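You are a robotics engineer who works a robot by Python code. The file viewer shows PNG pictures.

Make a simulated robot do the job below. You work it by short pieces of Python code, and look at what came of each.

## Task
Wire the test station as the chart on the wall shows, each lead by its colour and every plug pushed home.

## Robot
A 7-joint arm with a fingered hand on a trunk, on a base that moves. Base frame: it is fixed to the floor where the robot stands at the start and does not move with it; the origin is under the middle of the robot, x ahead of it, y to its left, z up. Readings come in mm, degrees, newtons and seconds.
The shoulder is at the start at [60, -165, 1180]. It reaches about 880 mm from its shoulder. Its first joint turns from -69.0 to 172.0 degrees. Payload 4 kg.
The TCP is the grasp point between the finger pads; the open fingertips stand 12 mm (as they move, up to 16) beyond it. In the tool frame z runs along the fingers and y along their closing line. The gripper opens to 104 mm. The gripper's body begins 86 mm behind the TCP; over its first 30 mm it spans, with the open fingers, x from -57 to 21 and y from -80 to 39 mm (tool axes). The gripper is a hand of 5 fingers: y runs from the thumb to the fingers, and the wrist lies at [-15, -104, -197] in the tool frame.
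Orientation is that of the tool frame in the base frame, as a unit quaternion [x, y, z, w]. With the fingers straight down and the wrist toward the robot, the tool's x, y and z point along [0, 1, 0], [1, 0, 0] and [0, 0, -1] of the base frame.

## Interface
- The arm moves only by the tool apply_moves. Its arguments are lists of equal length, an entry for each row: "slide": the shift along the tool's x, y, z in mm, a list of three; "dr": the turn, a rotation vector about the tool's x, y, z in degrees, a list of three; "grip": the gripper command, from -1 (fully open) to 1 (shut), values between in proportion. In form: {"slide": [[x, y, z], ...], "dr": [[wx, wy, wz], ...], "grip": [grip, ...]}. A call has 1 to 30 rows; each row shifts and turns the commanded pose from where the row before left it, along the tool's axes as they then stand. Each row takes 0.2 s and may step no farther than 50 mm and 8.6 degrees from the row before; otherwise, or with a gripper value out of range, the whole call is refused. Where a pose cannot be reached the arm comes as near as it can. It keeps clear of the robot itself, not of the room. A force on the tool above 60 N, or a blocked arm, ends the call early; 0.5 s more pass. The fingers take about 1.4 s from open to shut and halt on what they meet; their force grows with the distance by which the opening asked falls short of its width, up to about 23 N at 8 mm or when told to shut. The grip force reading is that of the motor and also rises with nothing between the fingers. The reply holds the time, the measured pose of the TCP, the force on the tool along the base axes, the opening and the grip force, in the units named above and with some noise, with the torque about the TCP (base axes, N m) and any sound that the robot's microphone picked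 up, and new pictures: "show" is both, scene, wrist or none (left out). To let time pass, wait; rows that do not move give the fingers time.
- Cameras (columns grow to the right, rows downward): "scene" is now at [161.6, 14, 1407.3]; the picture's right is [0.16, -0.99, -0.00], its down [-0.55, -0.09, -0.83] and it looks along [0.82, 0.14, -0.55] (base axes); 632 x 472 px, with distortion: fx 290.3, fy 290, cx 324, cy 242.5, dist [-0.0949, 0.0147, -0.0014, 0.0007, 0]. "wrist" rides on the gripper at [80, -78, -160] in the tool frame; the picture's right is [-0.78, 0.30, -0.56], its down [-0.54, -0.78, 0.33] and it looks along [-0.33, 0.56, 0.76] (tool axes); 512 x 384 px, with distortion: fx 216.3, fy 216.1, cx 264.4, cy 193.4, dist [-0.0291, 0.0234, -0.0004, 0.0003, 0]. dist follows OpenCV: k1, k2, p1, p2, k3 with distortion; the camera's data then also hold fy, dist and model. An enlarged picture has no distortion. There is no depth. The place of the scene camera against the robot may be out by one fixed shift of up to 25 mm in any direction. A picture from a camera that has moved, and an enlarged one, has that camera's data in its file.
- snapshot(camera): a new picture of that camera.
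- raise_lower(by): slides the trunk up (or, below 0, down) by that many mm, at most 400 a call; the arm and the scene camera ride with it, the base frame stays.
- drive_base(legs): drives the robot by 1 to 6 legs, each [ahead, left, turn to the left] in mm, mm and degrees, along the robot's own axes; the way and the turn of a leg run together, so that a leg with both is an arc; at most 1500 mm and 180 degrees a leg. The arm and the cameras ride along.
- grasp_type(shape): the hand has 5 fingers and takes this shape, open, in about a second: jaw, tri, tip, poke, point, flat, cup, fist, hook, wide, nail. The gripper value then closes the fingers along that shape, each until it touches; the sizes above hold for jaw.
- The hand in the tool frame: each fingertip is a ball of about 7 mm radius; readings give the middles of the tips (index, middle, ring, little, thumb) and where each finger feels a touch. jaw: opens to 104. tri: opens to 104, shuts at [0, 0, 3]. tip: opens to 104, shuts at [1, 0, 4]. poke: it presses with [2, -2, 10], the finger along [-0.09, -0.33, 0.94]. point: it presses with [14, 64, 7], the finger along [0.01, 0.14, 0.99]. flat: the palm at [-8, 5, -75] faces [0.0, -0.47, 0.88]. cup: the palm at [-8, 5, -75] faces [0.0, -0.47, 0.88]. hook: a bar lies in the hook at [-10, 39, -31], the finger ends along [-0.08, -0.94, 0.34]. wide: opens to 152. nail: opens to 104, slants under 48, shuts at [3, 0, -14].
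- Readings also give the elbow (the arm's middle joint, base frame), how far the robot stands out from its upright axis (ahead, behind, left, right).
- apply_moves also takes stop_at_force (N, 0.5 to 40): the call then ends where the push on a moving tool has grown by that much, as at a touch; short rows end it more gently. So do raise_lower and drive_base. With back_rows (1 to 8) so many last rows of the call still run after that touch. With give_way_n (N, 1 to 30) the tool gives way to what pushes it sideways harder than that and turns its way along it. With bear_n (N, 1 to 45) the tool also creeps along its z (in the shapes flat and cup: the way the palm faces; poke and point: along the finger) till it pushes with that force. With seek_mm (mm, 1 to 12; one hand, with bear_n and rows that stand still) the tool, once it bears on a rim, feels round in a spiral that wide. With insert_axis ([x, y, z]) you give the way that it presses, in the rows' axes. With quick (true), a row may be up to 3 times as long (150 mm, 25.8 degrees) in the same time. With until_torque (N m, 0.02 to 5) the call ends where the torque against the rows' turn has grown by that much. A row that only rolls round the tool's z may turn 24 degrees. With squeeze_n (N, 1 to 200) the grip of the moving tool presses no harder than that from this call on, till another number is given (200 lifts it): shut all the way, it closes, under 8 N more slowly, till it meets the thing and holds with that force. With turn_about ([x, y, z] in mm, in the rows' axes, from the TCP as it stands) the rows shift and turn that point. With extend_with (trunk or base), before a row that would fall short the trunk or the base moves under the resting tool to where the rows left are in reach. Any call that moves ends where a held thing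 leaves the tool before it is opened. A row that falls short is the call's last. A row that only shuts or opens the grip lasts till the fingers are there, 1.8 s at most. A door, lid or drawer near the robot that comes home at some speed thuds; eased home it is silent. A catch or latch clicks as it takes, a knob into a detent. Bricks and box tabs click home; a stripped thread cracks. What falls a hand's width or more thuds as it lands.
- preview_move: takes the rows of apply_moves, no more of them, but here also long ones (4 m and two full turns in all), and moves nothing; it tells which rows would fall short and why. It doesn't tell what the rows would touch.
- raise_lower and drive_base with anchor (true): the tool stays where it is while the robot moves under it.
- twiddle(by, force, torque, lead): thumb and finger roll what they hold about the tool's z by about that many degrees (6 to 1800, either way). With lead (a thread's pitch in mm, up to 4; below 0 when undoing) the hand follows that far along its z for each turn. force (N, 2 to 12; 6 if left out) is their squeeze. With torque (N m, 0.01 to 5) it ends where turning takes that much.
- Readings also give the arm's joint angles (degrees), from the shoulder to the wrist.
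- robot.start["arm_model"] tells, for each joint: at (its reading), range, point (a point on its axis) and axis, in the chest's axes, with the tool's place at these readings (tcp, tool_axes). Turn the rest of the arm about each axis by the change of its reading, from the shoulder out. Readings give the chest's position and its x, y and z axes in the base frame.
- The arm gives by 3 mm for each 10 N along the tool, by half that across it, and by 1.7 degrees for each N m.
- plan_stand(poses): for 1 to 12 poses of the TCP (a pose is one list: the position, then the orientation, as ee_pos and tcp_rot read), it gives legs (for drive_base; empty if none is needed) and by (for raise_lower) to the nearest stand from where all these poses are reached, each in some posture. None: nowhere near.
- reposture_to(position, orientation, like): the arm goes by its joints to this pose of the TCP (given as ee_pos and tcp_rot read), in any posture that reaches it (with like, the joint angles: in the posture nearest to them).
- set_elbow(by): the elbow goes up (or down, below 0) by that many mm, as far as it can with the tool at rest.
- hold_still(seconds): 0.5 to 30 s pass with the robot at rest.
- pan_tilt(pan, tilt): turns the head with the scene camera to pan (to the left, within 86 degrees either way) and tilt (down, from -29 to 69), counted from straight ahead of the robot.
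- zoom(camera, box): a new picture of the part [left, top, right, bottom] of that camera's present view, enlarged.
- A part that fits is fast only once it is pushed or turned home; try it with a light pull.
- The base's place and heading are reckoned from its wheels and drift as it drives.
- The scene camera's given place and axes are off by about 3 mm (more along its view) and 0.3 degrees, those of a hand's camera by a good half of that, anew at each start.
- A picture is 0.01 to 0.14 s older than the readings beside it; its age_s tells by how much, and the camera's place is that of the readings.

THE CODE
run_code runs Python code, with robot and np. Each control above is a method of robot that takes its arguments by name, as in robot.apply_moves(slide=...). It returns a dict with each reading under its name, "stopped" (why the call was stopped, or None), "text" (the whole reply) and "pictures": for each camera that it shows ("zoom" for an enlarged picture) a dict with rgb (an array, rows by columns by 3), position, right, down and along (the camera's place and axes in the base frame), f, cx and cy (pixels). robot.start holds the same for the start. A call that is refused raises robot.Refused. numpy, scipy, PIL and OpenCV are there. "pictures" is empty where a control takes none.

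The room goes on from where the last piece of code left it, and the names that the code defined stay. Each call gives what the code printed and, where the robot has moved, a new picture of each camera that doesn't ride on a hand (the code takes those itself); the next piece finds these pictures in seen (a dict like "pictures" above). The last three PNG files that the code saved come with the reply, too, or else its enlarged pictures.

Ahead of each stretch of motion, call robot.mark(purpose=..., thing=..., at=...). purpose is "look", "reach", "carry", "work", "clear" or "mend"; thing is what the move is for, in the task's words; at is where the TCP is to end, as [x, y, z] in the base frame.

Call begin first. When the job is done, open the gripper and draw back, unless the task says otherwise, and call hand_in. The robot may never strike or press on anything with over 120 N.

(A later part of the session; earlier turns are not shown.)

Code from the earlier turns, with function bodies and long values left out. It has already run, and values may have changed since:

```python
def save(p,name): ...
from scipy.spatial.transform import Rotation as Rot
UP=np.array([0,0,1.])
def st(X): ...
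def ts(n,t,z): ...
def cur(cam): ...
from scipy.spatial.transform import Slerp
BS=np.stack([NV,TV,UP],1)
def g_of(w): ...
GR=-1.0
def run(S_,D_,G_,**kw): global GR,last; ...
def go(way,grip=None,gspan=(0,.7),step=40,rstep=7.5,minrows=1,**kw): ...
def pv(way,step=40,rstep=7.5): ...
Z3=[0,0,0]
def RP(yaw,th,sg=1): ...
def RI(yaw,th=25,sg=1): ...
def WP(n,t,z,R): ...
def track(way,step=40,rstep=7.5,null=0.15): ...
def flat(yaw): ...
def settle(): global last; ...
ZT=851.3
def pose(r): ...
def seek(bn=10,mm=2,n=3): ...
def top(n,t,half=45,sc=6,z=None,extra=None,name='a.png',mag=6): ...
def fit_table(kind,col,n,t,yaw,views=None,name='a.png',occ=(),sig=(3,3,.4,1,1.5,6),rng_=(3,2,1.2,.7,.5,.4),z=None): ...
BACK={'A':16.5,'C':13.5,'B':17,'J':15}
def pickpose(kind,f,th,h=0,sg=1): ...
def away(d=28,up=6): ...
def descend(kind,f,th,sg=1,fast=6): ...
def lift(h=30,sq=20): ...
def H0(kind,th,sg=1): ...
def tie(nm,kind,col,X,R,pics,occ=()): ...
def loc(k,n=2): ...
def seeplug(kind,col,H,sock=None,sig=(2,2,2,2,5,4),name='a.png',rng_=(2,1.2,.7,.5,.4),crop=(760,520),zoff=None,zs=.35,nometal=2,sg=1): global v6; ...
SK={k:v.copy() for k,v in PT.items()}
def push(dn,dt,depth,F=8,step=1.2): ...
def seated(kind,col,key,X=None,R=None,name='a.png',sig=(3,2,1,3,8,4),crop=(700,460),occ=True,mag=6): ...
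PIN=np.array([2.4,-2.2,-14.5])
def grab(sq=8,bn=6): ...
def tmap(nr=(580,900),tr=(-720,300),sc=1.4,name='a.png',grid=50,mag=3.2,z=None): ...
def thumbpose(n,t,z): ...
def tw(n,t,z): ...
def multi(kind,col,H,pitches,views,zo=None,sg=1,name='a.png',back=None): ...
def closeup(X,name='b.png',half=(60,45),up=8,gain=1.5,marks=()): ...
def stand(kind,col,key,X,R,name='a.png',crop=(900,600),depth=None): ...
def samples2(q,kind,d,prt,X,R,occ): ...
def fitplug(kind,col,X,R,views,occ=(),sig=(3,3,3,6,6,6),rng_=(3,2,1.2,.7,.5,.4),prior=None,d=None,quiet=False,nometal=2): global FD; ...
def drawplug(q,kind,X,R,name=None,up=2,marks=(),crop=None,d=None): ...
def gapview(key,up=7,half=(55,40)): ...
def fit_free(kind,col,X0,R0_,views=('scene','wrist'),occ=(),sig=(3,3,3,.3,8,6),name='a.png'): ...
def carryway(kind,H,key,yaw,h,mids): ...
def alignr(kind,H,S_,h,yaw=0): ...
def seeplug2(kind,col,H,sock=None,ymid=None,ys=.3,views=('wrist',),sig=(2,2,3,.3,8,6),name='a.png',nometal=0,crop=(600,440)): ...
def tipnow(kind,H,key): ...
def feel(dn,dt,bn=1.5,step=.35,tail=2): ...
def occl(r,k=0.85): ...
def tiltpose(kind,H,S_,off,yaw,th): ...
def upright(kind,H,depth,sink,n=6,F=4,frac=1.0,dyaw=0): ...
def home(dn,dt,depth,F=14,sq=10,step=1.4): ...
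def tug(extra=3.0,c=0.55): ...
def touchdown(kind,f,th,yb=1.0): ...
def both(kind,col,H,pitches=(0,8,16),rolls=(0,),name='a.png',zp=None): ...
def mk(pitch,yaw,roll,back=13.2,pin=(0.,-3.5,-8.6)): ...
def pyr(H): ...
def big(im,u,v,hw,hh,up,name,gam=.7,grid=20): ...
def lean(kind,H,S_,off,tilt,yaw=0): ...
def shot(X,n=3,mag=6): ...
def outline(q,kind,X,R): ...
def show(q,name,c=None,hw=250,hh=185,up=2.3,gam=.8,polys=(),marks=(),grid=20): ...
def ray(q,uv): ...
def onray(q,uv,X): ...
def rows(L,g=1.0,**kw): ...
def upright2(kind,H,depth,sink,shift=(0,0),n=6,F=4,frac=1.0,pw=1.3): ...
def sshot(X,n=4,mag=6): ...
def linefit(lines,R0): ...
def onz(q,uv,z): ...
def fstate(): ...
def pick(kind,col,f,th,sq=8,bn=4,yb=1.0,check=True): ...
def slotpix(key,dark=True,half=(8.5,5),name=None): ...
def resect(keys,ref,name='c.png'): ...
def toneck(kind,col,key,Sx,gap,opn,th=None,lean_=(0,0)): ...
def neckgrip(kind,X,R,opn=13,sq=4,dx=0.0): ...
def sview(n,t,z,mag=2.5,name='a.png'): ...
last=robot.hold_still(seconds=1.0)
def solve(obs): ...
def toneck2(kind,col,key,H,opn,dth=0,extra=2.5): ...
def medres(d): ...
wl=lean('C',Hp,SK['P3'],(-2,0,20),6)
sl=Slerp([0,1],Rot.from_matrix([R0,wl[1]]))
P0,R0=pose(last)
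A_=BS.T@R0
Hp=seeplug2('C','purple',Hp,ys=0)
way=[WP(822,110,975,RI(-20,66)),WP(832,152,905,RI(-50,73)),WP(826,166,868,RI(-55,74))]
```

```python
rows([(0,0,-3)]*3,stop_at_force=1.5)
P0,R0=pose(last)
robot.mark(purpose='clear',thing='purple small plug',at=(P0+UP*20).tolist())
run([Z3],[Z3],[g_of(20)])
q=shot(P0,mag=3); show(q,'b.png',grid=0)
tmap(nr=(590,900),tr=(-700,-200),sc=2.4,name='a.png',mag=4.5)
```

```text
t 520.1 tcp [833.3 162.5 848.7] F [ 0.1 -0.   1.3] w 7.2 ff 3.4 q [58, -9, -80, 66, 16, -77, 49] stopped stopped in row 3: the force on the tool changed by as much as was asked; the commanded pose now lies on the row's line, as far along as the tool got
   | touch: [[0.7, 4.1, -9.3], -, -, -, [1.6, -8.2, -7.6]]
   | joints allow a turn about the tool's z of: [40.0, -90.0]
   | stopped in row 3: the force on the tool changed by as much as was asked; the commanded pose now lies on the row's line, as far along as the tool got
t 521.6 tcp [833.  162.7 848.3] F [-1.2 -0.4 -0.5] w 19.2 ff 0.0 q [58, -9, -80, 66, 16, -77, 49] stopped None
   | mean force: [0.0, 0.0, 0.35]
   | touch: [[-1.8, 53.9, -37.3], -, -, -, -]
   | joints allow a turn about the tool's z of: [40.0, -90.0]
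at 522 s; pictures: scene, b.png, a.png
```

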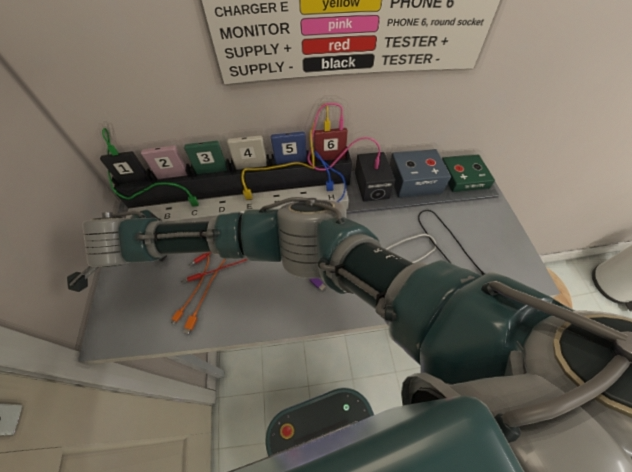

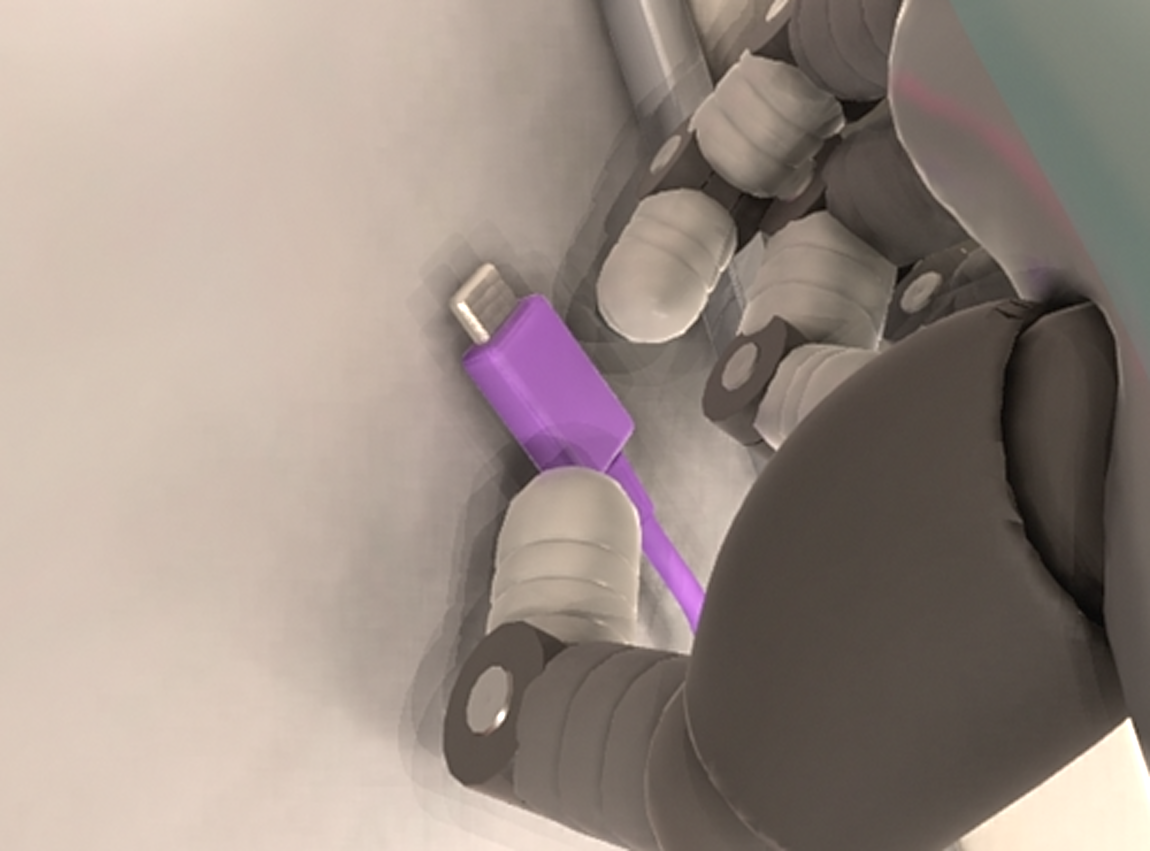

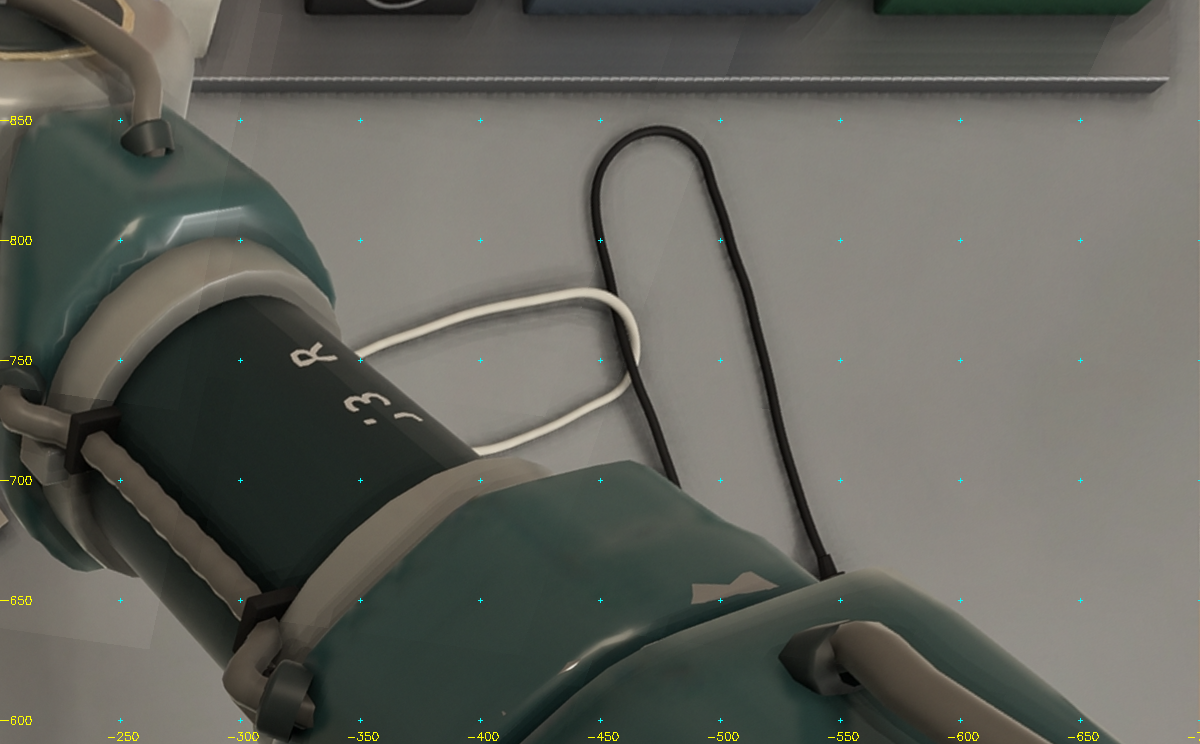

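```python
fr=fit_table('B','red',778,72,122,name='a.png',sig=(4,4,2,.1,6,6),z=ZT+6.5)
P0,R0=pose(last)
wh=pickpose('B',fr,2,26)
way=[(P0+BS@np.array([-10,-6,26]),R0),wh]
track(way); pv(way)
```

```text
fit d [-0.  -0.4 -0.8  0.   2.9 -2.6] n 156 med 0.27 px
red B [778.3  72.2 857. ] yaw 119.4 pitch -2.9 roll -0.1
0 [833. 163. 848.] [ 58.  -9. -80.  66.  17. -76.  49.] e0 0 wr [ 724.  135. 1042.] el [ 676. -182. 1058.]
3 [798.  87. 872.] [ 54.  10. -76.  94.  22. -80.  59.] e0 0 wr [ 713.   25. 1069.] el [ 692. -293. 1036.]
4 [790.  57. 870.] [ 52.  16. -75. 101.  23. -78.  61.] e0 0 wr [ 709.  -14. 1067.] el [ 687. -331. 1029.]
4 rows: every row is in reach
fingertips at the last pose, as now bent (base frame): [[752.0, 289.0, 883.0], [747.0, 265.0, 917.0], [757.0, 252.0, 926.0], [765.0, 242.0, 931.0], [728.0, 264.0, 885.0]]
at 522 s; pictures: scene, a.png
```

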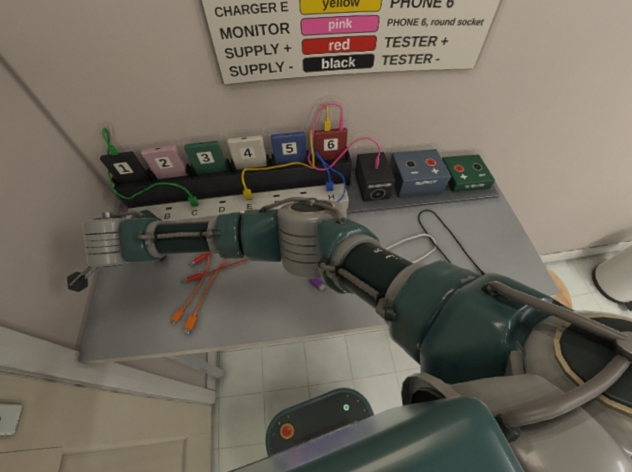

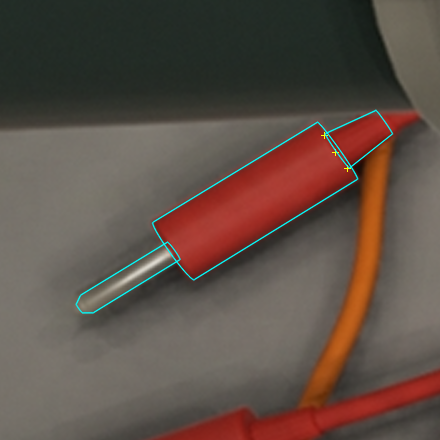

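```python
def pickr(kind,f,th,h=0,roll=0,back=None):
    n,t,yw=f; a_=np.array([np.cos(np.radians(yw)),np.sin(np.radians(yw))]); p=np.array([n,t])-a_*(back or BACK[kind])
    return WP(p[0],p[1],ZT+7.3+h,RP(yw,th)@Rot.from_euler('x',roll,degrees=True).as_matrix())
wh=pickr('B',fr,2,24,7)
robot.mark(purpose='reach',thing='red plug',at=wh[0].tolist())
go([way[0],wh],grip=g_of(21),step=26); settle()
Xc,Rc_=fit_free('B','red',ts(fr[0],fr[1],857),flat(fr[2]),views=('wrist',),occ=occl(last),sig=(3,3,.6,.1,4,6))
save(cur('wrist'),'b.png'); sview(800,-120,860,mag=2.6,name='c.png')
```

```text
t 523.4 tcp [786.   54.8 867.3] F [ 0.9 -0.2  0.2] w 21.3 ff 0.0 q [59, 15, -81, 97, 35, -78, 64] stopped None
   | joints allow a turn about the tool's z of: [130.0, -150.0]
   rows 6 err [-2.  -1.2 -0.6] [ 0.1  0.2 -0.1]
fit d [ 1.3  2.   0.7  0.   1.4 -0.2] n 144 med 0.65 px
red B [776.   72.4 857.7] yaw 119.2 pitch -1.4 roll 0.0
at 524 s; pictures: scene, a.png, b.png, c.png
```

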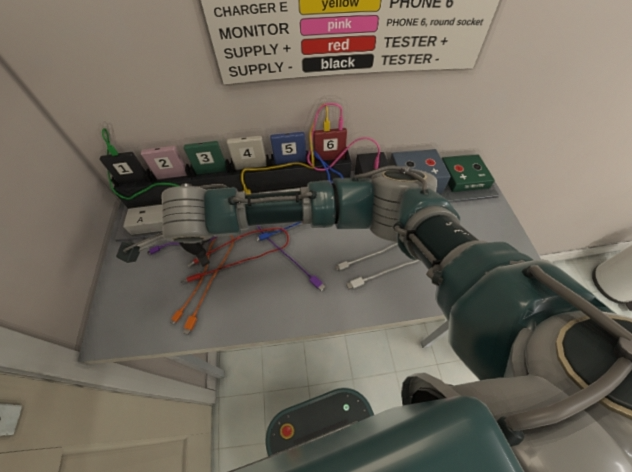

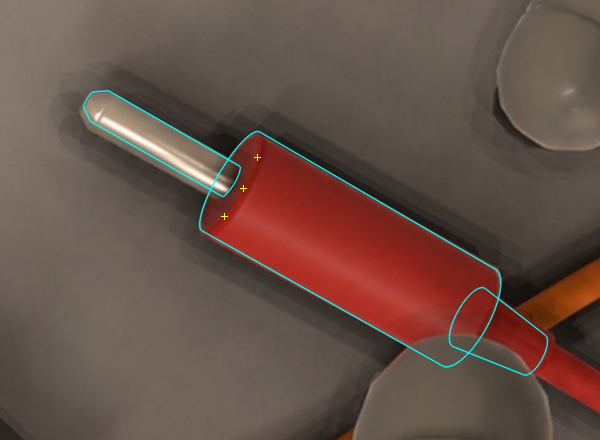

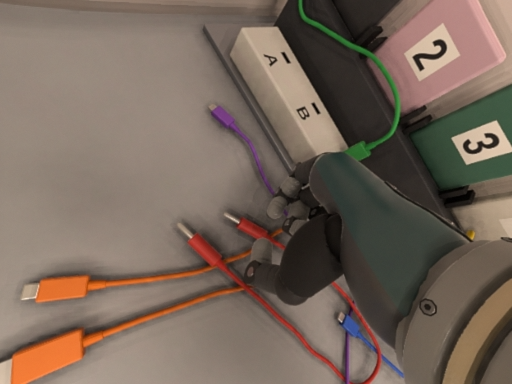

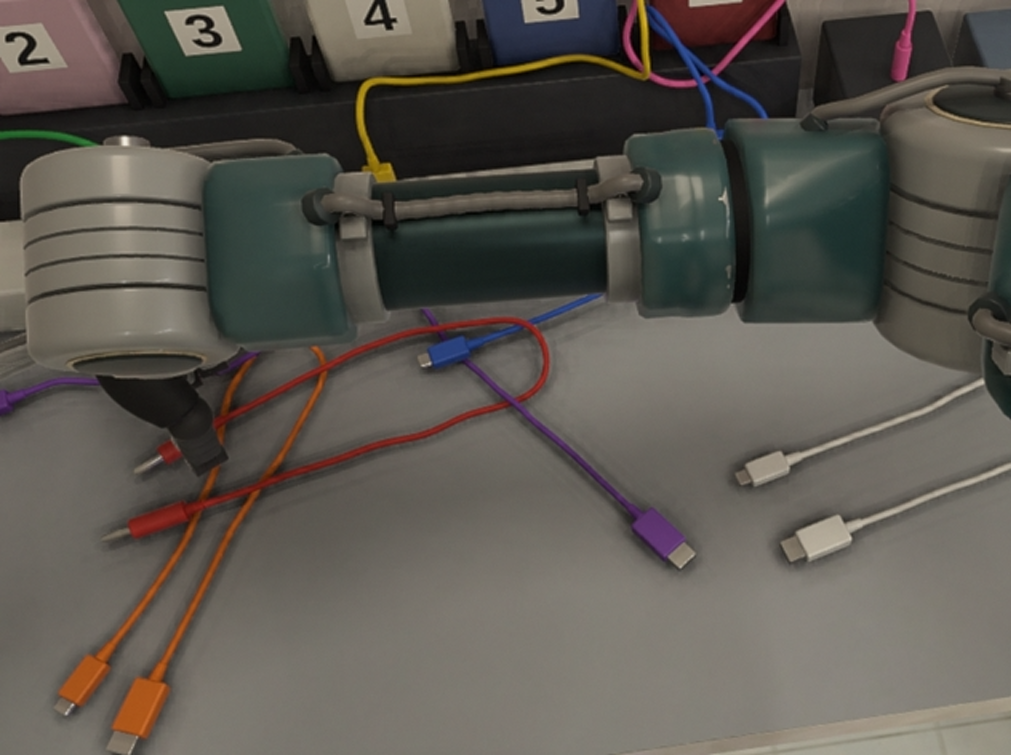

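```python
fr=(776.6,72.3,119.3)
w=pickr('B',fr,2,7,7); w=(w[0]+w[1][:,1]*1.0,w[1])
go([w],step=12)
rows([(0,0,-1.7)]*5,g=GR,stop_at_force=2.5)
print(last.get('touch'),st(pose(last)[0]+pose(last)[1]@PIN))
grab(5,3); settle(); fstate()
q=shot(Xc,mag=4); show(q,'a.png',grid=0)
```

```text
t 525.5 tcp [788.9  59.  851.5] F [0.1 0.6 0. ] w 21.3 ff 0.1 q [58, 14, -81, 95, 33, -76, 64] stopped None
   | joints allow a turn about the tool's z of: [120.0, -140.0]
   rows 2 err [1.9 2.5 0.8] [0.3 0.  0.1]
t 527.3 tcp [789.5  58.2 843.7] F [-0.5 -0.3  2.6] w 20.6 ff 0.1 q [57, 14, -82, 94, 33, -76, 63] stopped stopped in row 5: the force on the tool changed by as much as was asked; the commanded pose now lies on the row's line, as far along as the tool got
   | touch: [[6.0, 21.4, -7.3], -, -, -, -]
   | joints allow a turn about the tool's z of: [120.0, -140.0]
   | stopped in row 5: the force on the tool changed by as much as was asked; the commanded pose now lies on the row's line, as far along as the tool got
[[6.0, 21.4, -7.3], None, None, None, None] [788.1  59.7 858.7]
t 529.6 tcp [788.4  60.1 843.9] F [-0.8 -0.2  2.8] w 6.3 ff 4.3 q [57, 14, -82, 94, 33, -75, 63] stopped None
   | mean force: [0.17, 0.39, 2.77]
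   | touch: [[3.1, 5.9, -9.0], -, -, -, [3.4, -7.7, -12.7]]
   | joints allow a turn about the tool's z of: [120.0, -140.0]
[[4.3, 7.9, -14.3], [-8.0, -2.9, -55.7], [-24.3, -6.8, -63.4], [-36.0, -7.3, -68.5], [2.6, -11.8, -15.5]]
['mean force: [-0.31, -0.12, 3.49]'] touch [[2.6, 5.7, -9.8], [3.6, -7.2, -13.1]] tips [4.3, 7.9, -14.3] [2.6, -11.8, -15.5] w 6.3 ff 5.4
at 530 s; pictures: scene, a.png
```

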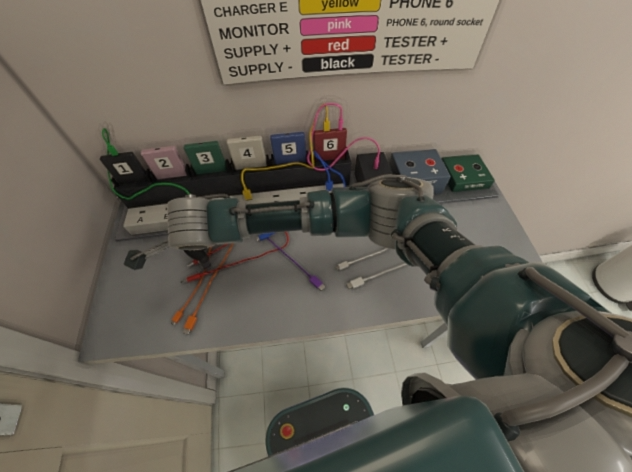

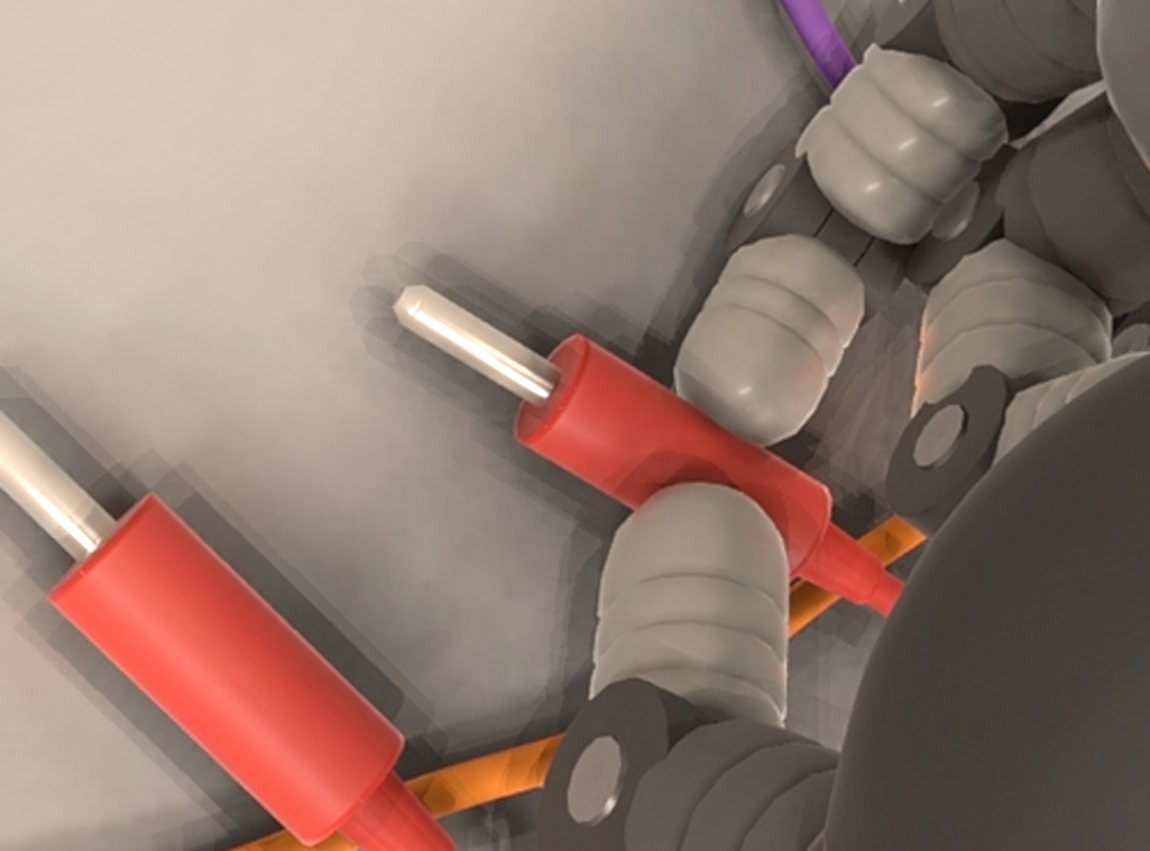

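```python
Rr_=lambda yw:RP(yw,2)@Rot.from_euler('x',5,degrees=True).as_matrix()
wend=WP(806,-218,868,Rr_(112))
robot.mark(purpose='mend',thing='lay the red plug over to the right, off blue and purple',at=wend[0].tolist())
rows([(0,0,4),(0,0,7)]); fstate()
way=[WP(795,35,905,Rr_(118)),WP(805,-60,935,Rr_(115)),WP(808,-175,915,Rr_(112)),wend]
pv(way)
go(way,step=26); fstate()
sview(790,-150,860,mag=2.6,name='a.png'); save(cur('wrist'),'b.png')
```

```text
t 530.9 tcp [788.   58.6 853.3] F [0.2 0.5 0.3] w 5.4 ff 5.1 q [58, 14, -81, 95, 34, -76, 63] stopped None
   | touch: [[1.9, 2.7, -11.3], -, -, -, [3.3, -7.8, -13.4]]
   | joints allow a turn about the tool's z of: [120.0, -140.0]
[] touch [[1.9, 2.7, -11.3], [3.3, -7.8, -13.4]] tips [4.3, 7.9, -14.3] [2.6, -11.8, -15.5] w 5.4 ff 5.1
9 rows: every row is in reach
fingertips at the last pose, as now bent (base frame): [[843.0, 23.0, 868.0], [845.0, 8.0, 911.0], [855.0, -6.0, 918.0], [862.0, -16.0, 923.0], [828.0, 10.0, 871.0]]
t 533.9 tcp [ 808.5 -220.7  852.1] F [-0.1  0.3  0.2] w 5.6 ff 4.9 q [48, 60, -74, 120, 36, -62, 58] stopped None
   | touch: [[2.2, 2.9, -11.1], -, -, -, [1.7, -6.5, -13.4]]
   | joints allow a turn about the tool's z of: [120.0, -210.0]
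   rows 13 err [ 1.1 -1.3 -1.1] [-0.1 -0.1 -0. ]
[] touch [[2.2, 2.9, -11.1], [1.7, -6.5, -13.4]] tips [4.3, 7.9, -14.3] [2.6, -11.8, -15.5] w 5.6 ff 4.9
at 534 s; pictures: scene, a.png, b.png
```

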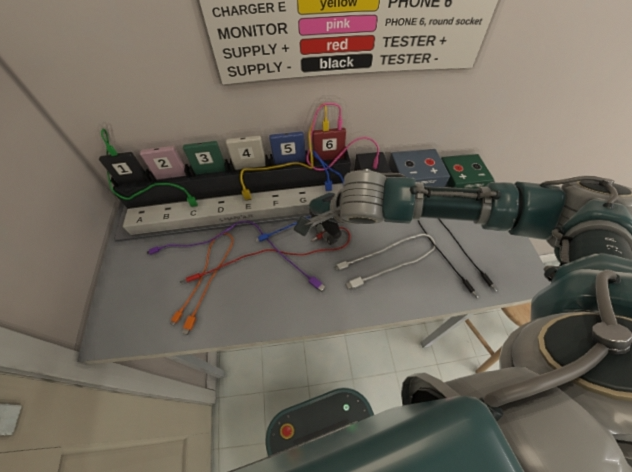

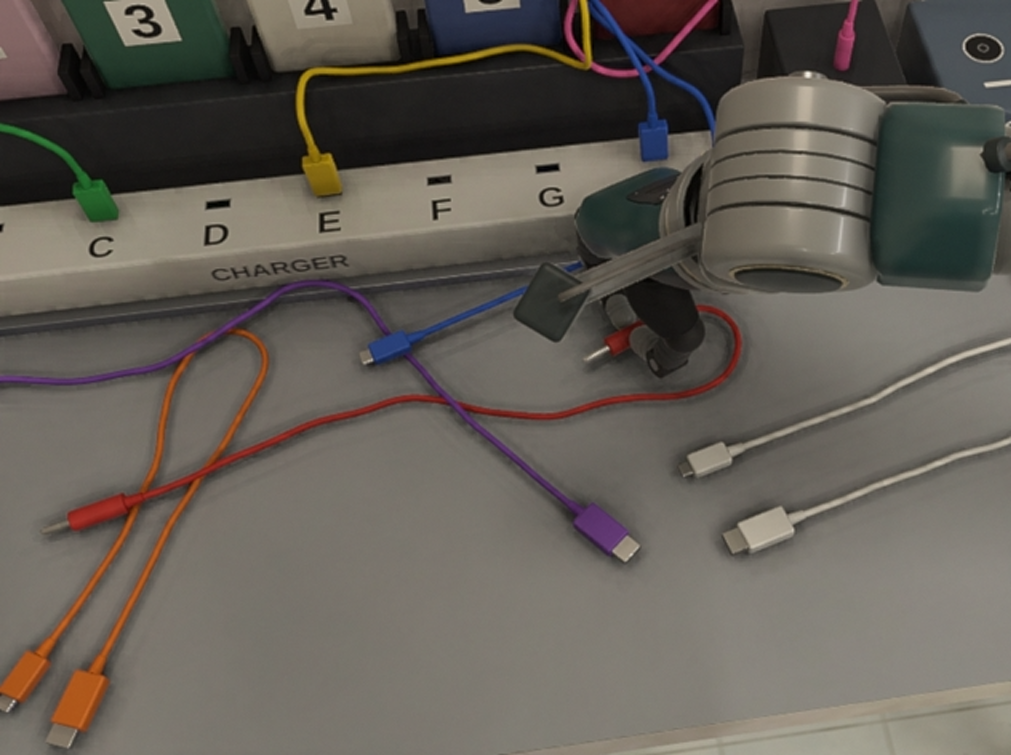

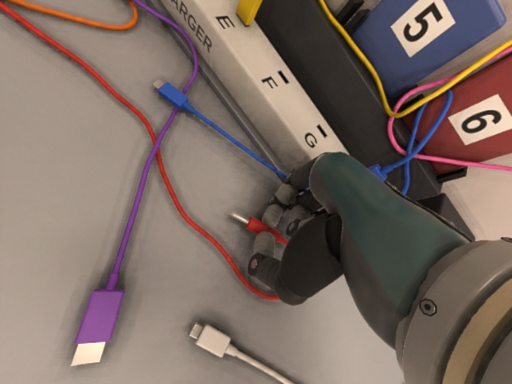

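```python
rows([(0,0,-3.2)]*2,stop_at_force=1.5)
robot.mark(purpose='clear',thing='red plug',at=(pose(last)[0]+UP*20).tolist())
run([Z3],[Z3],[g_of(19)]); settle()
tmap(nr=(690,900),tr=(-300,100),sc=3,name='b.png',mag=4.5)
```

```text
t 535.1 tcp [ 807.7 -220.6  846.3] F [-0.3  0.8  0.3] w 5.5 ff 5.1 q [48, 60, -74, 120, 35, -61, 58] stopped None
   | touch: [[3.3, 2.7, -10.7], -, -, -, [2.0, -7.0, -12.4]]
   | joints allow a turn about the tool's z of: [120.0, -210.0]
t 536.4 tcp [ 807.5 -220.8  846.5] F [-0.   0.2  0.3] w 19.0 ff 0.0 q [48, 60, -74, 120, 35, -61, 58] stopped None
   | mean force: [0.29, 0.04, 0.05]
   | joints allow a turn about the tool's z of: [120.0, -210.0]
at 537 s; pictures: scene, b.png
```

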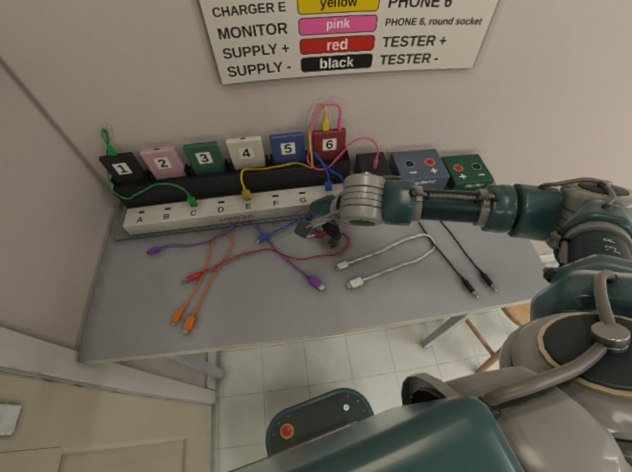

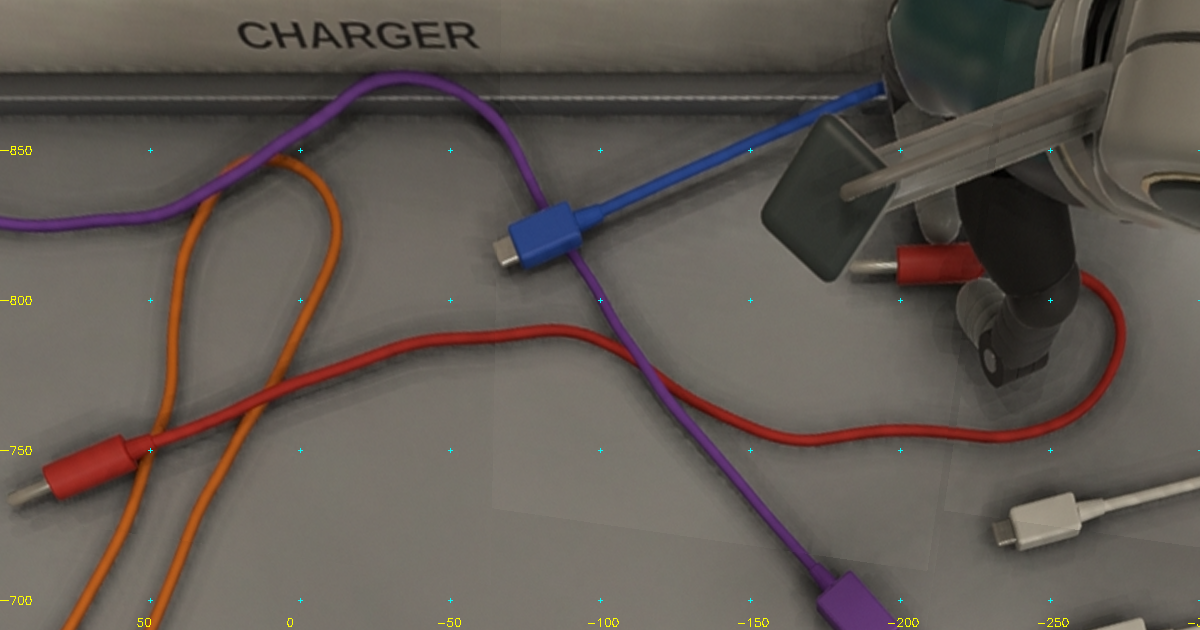

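```python
R_=flat(110)@Rot.from_euler('y',12,degrees=True).as_matrix()
Xc,Rc_=fit_free('C','blue',ts(816,-72,855.5),R_,occ=occl(last),sig=(3,3,2,8,8,6))
P0,R0=pose(last)
c=st(Xc-Rc_[:,0]*11); wh=WP(c[0],c[1],ZT+7.3+18,RP(110,2))
way=[(P0+UP*20,R0),wh]; pv(way)
```

```text
fit d [-0.3  2.3  1.8 -2.4 -8.9  0.6] n 208 med 0.43 px
blue C [813.8 -72.7 857.3] yaw 110.8 pitch -3.1 roll -2.3
5 rows: every row is in reach
fingertips at the last pose, as now bent (base frame): [[824.0, 162.0, 878.0], [815.0, 140.0, 911.0], [822.0, 124.0, 918.0], [827.0, 114.0, 924.0], [796.0, 142.0, 879.0]]
at 537 s; pictures: scene, a.png
```

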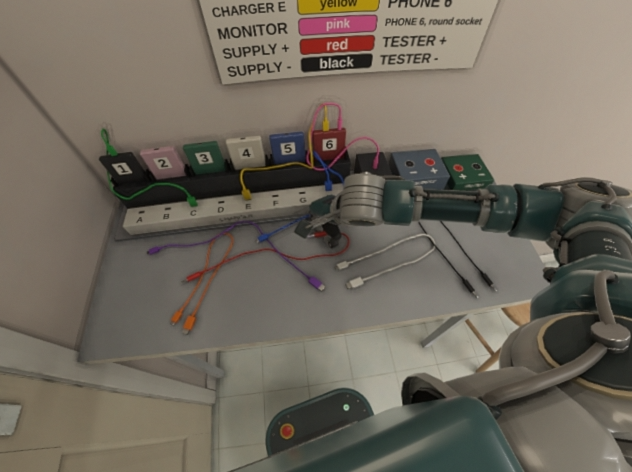

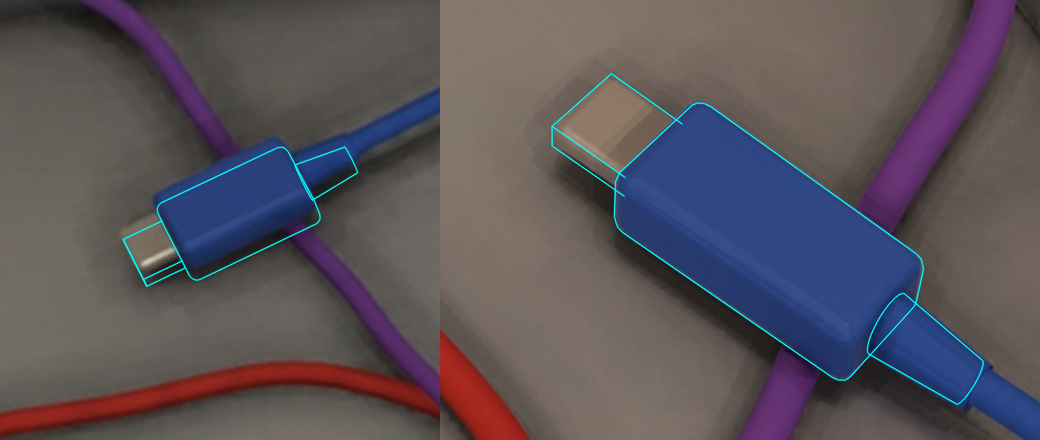

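```python
wh=WP(c[0]+1,c[1],ZT+7.3+18,RP(110.5,5))
robot.mark(purpose='reach',thing='blue small plug',at=wh[0].tolist())
go([way[0],wh],grip=g_of(20),step=34); settle()
Xc,Rc_=fit_free('C','blue',ts(815,-72.5,857.3),Rc_,views=('wrist',),occ=occl(last),sig=(3,3,.5,5,5,6))
P0,R0=pose(last)
q=shot(Xc,mag=3); show(q,'b.png',grid=0,hw=250,hh=185)
q=sshot(Xc,mag=6); show(q,'c.png',grid=0,hw=250,hh=185)
```

```text
t 538.7 tcp [823.6 -82.6 862.9] F [-0.   0.3 -0.1] w 19.8 ff 0.0 q [51, 39, -75, 113, 27, -70, 68] stopped None
   | joints allow a turn about the tool's z of: [110.0, -220.0]
   rows 6 err [2.5 0.6 0.9] [0.1 0.  0.3]
fit d [ 4.3  0.4 -0.6  1.8  7.3 -2.7] n 102 med 0.28 px
blue C [813.1 -68.6 856.5] yaw 107.9 pitch -10.4 roll -0.8
at 539 s; pictures: scene, a.png, b.png, c.png
```

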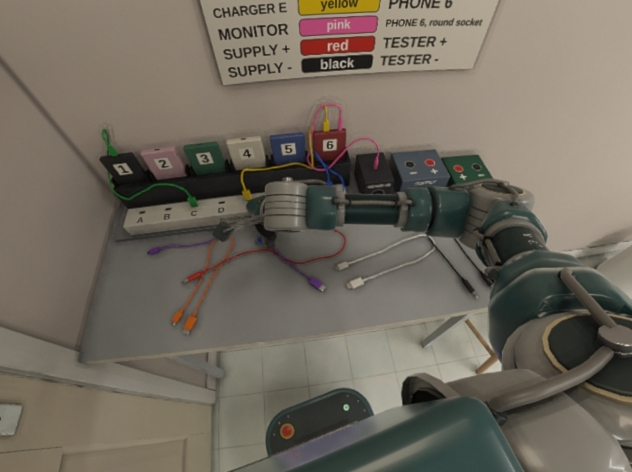

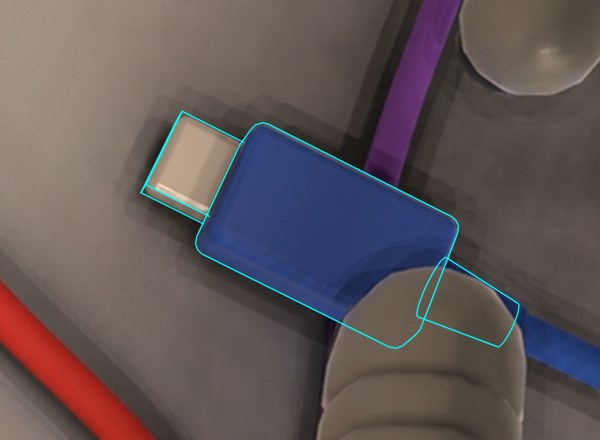

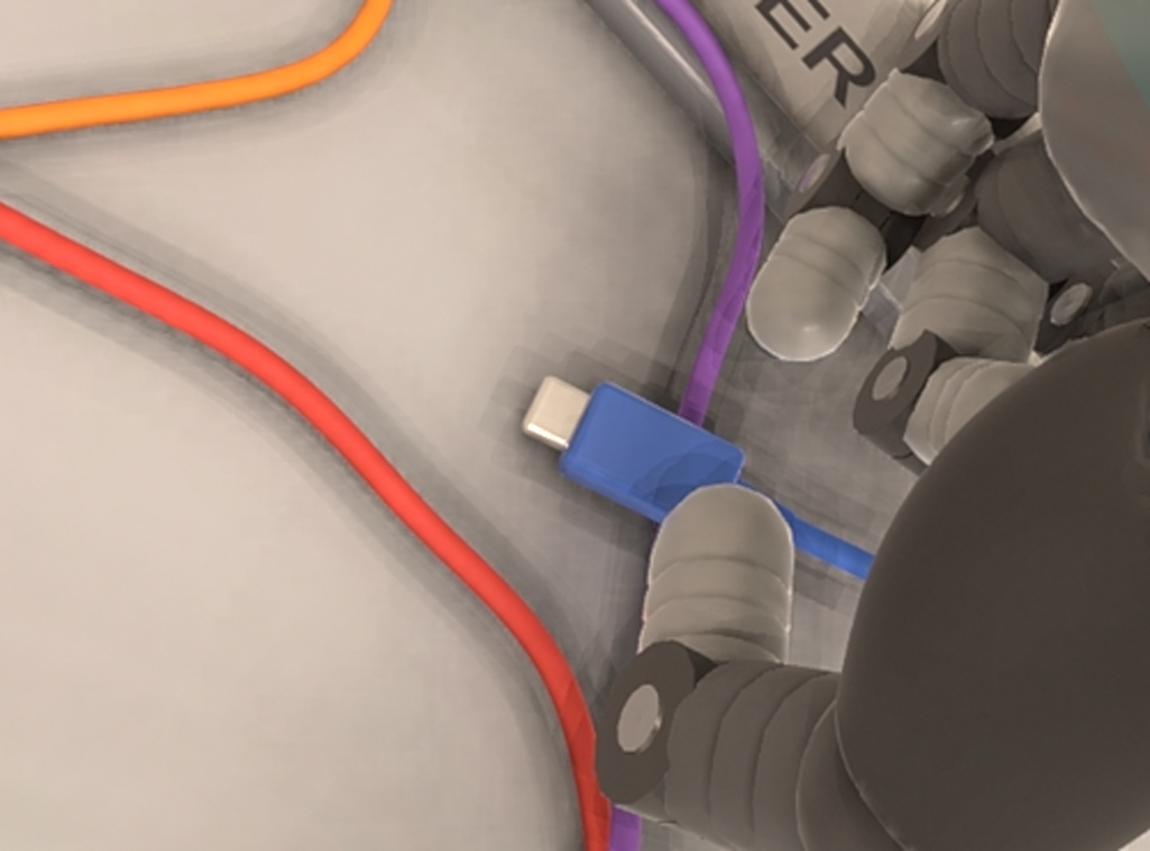

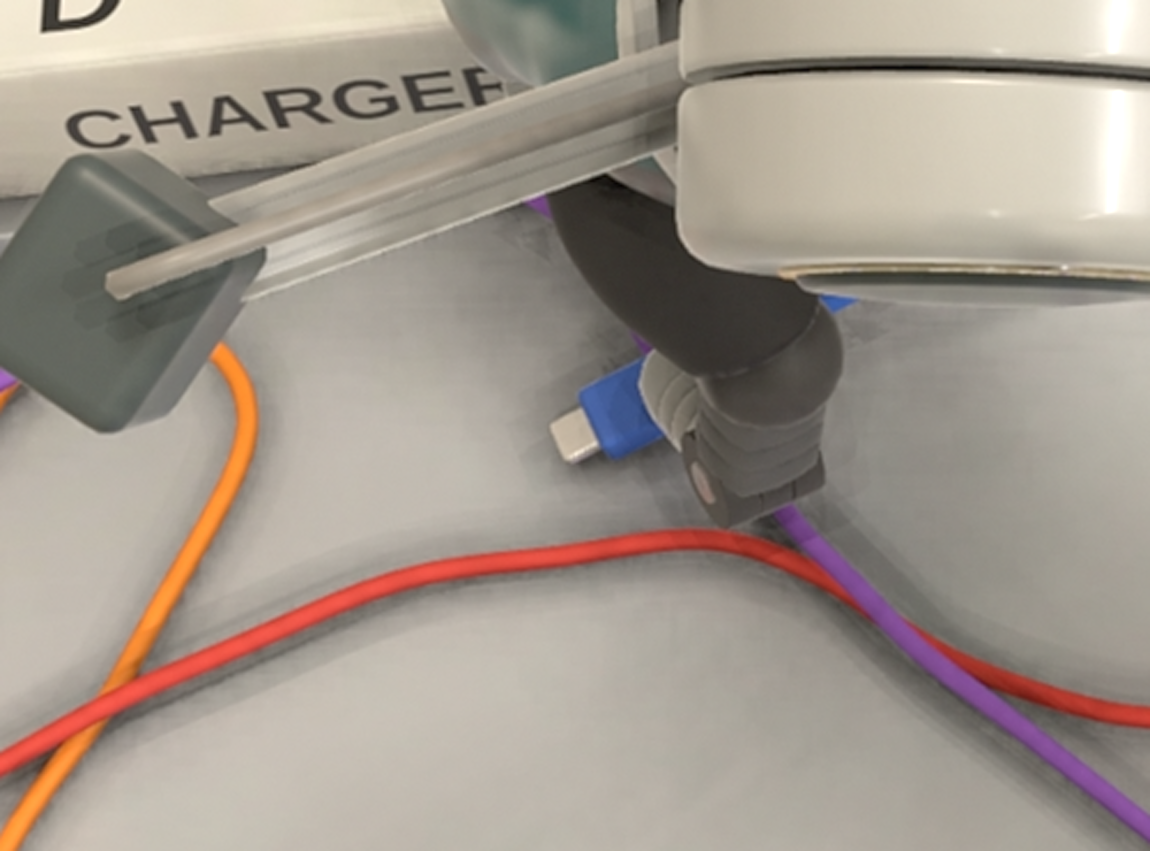

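```python
P0,R0=pose(last); pin=P0+R0@PIN
c=st(Xc-Rc_[:,0]*15); print(c)
w=WP(c[0],c[1],c[2]+6,RP(108.5,3)@Rot.from_euler('x',2,degrees=True).as_matrix()); w=(w[0]+w[1][:,1]*1.0,w[1])
go([w],step=10)
rows([(0,0,-1.5)]*4,g=GR,stop_at_force=1.5)
print(last.get('touch'),st(pose(last)[0]+pose(last)[1]@PIN))
q=shot(Xc,mag=4); show(q,'a.png',grid=0)
```

```text
[817.6 -82.7 859.2]
t 540.0 tcp [818.3 -83.8 851.1] F [-2.5  0.1  0.8] w 19.5 ff 0.0 q [51, 36, -76, 111, 26, -74, 69] stopped None
   | touch: [[-0.3, 54.2, -38.7], -, -, -, -]
   | joints allow a turn about the tool's z of: [110.0, -220.0]
   rows 2 err [-2.5 -0.4  0.7] [-0.1 -0.1 -0.2]
t 541.0 tcp [817.8 -82.7 849.2] F [-4.2  0.1 -1. ] w 20.4 ff 0.0 q [50, 37, -76, 111, 26, -74, 69] stopped stopped in row 2: the force on the tool changed by as much as was asked; the commanded pose now lies on the row's line, as far along as the tool got
   | touch: [[0.1, 56.2, -39.1], -, -, -, -]
   | joints allow a turn about the tool's z of: [110.0, -220.0]
   | stopped in row 2: the force on the tool changed by as much as was asked; the commanded pose now lies on the row's line, as far along as the tool got
[[0.1, 56.2, -39.1], None, None, None, None] [815.6 -81.7 863.9]
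at 541 s; pictures: scene, a.png
```

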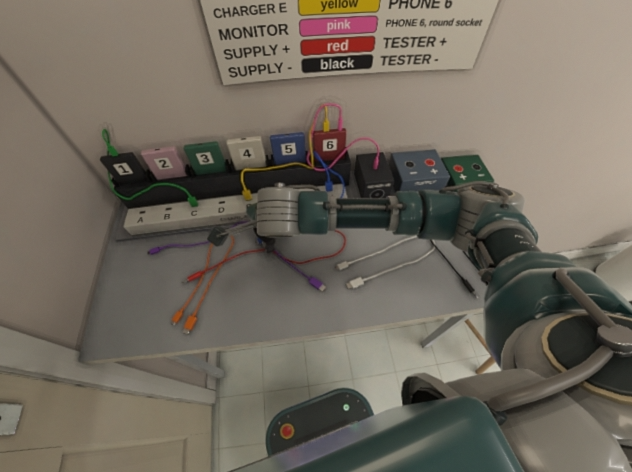

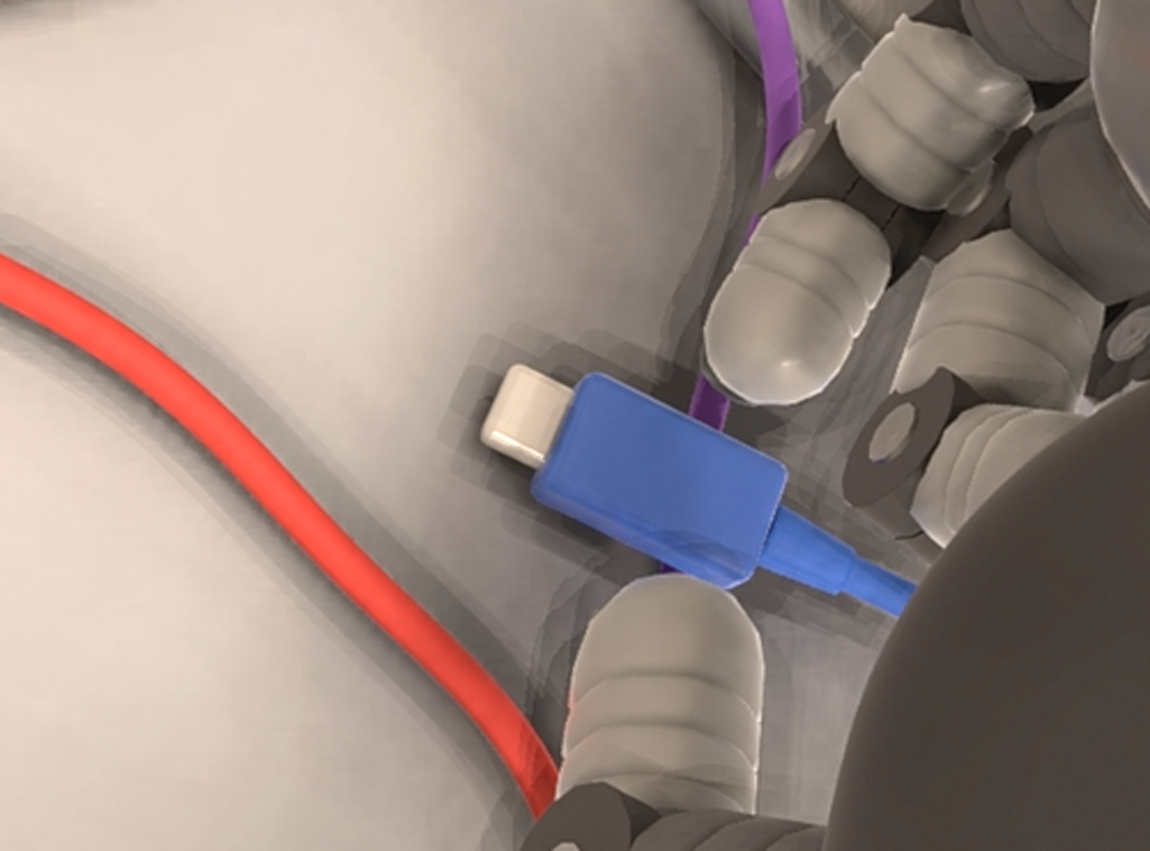

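```python
rows([(-2.6,-.6,-.3)],g=GR)
rows([(0,0,-1.3)]*4,g=GR,stop_at_force=1.8)
print(last.get('touch'),st(pose(last)[0]+pose(last)[1]@PIN))
q=shot(Xc,mag=4); show(q,'a.png',grid=0)
```

```text
t 541.5 tcp [816.6 -83.  850.4] F [-1.3 -0.   0.2] w 21.1 ff 0.1 q [50, 37, -76, 111, 26, -74, 69] stopped None
   | touch: [[-0.3, 56.8, -39.9], -, -, -, -]
   | joints allow a turn about the tool's z of: [110.0, -220.0]
t 542.6 tcp [817.6 -83.3 846.4] F [-0.6  0.6  1.3] w 20.4 ff 0.1 q [50, 36, -76, 111, 25, -74, 69] stopped None
   | joints allow a turn about the tool's z of: [110.0, -220.0]
None [815.5 -82.3 861. ]
at 543 s; pictures: scene, a.png
```

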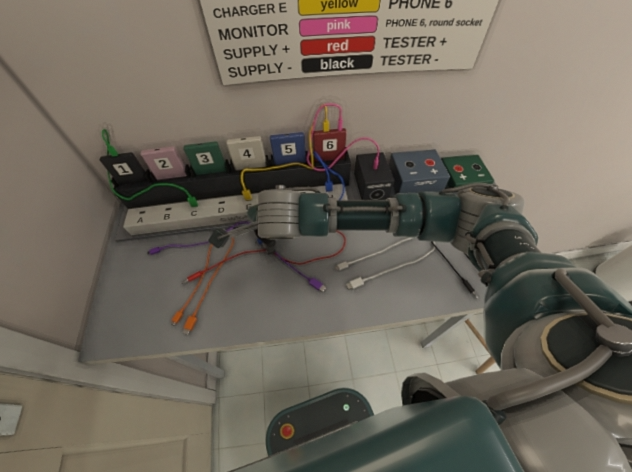

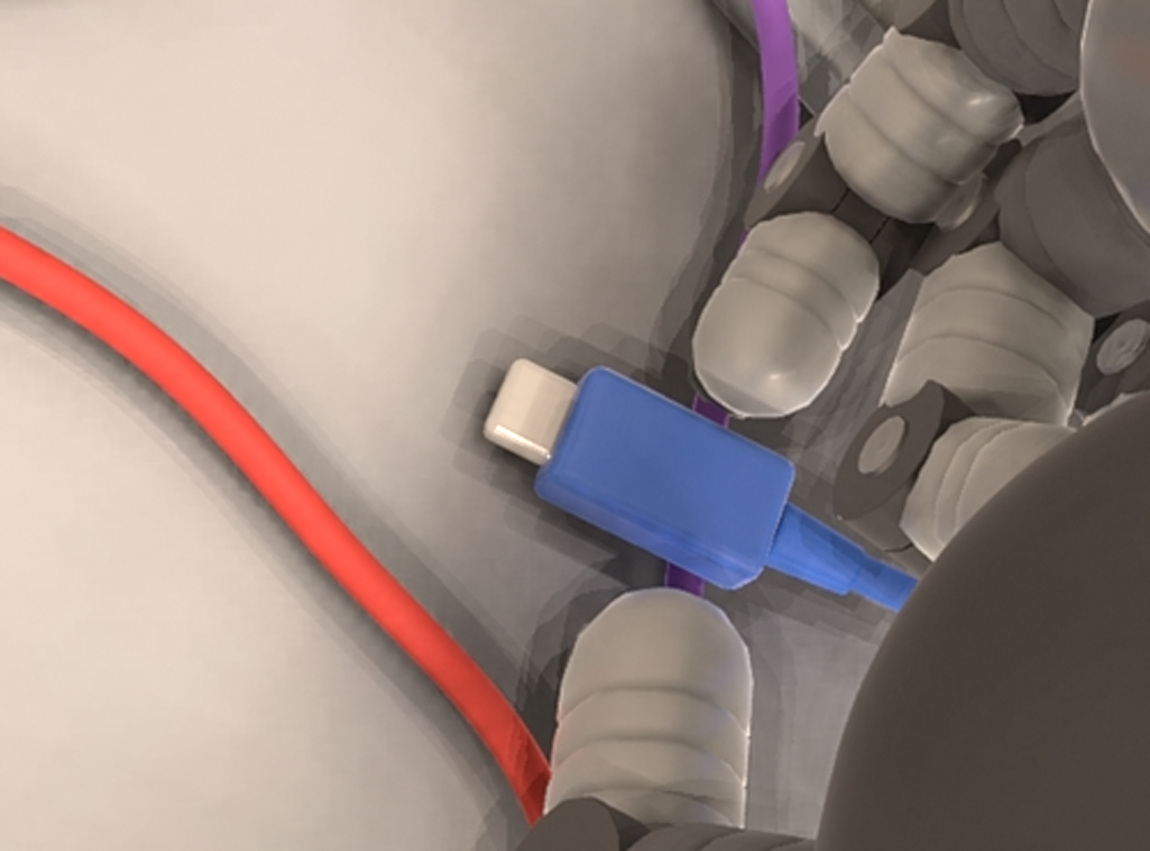

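```python
grab(7,2); settle(); fstate()
robot.mark(purpose='carry',thing='blue small plug to phone 5',at=(SK['P5']+UP*30).tolist())
rows([(-1,0,4),(-2,-1,7),(-2,-3,9)]); settle(); fstate()
Hb=seeplug2('C','blue',mk(12,0,0,back=15,pin=(2,-3,-12)),ys=0); print(pyr(Hb))
save(cur('wrist'),'b.png')
```

```text
t 544.1 tcp [817.  -83.4 846.1] F [1.8 0.7 2.3] w 8.1 ff 6.7 q [50, 37, -76, 111, 25, -74, 69] stopped None
   | mean force: [0.73, 0.59, 2.09]
   | touch: [[1.7, 5.4, -11.2], -, -, -, [1.8, -6.6, -13.4]]
   | joints allow a turn about the tool's z of: [110.0, -220.0]
[[3.0, 10.2, -13.3], [-8.0, -3.5, -53.2], [-24.9, -6.2, -61.7], [-35.8, -7.4, -66.5], [2.6, -13.1, -16.2]]
['mean force: [0.72, 0.95, 2.0]'] touch [[1.5, 4.4, -12.6], [2.8, -7.1, -14.1]] tips [3.0, 10.2, -13.3] [2.6, -13.1, -16.2] w 8.0 ff 6.9
t 545.7 tcp [811.  -88.6 865.2] F [-0.4  1.3 -0.3] w 7.8 ff 6.7 q [51, 38, -75, 114, 27, -77, 69] stopped None
   | touch: [[1.7, 5.0, -12.4], -, -, -, [2.0, -6.8, -14.3]]
   | joints allow a turn about the tool's z of: [110.0, -220.0]
['mean force: [-0.13, 0.0, 0.2]'] touch [[2.4, 5.8, -12.3], [1.9, -7.0, -14.0]] tips [3.0, 10.2, -13.3] [2.6, -13.1, -16.2] w 7.8 ff 6.8
fit d [-0.5  1.4  3.6  0.1 -3.4  3.1] n 110 med 0.63 px
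in tool [15.5 -1.6 -5.4] at pinch [ 2.2 -2.4 -9.1] axis [55.2  3.1 15.2] tip in tool [21.6 -1.3 -3.7] | tip [803.2 -68.3 869.9] axis n,t deg [-15.1  53.8] 
[15.4  3.1  0.2]
at 546 s; pictures: scene, a.png, b.png
```

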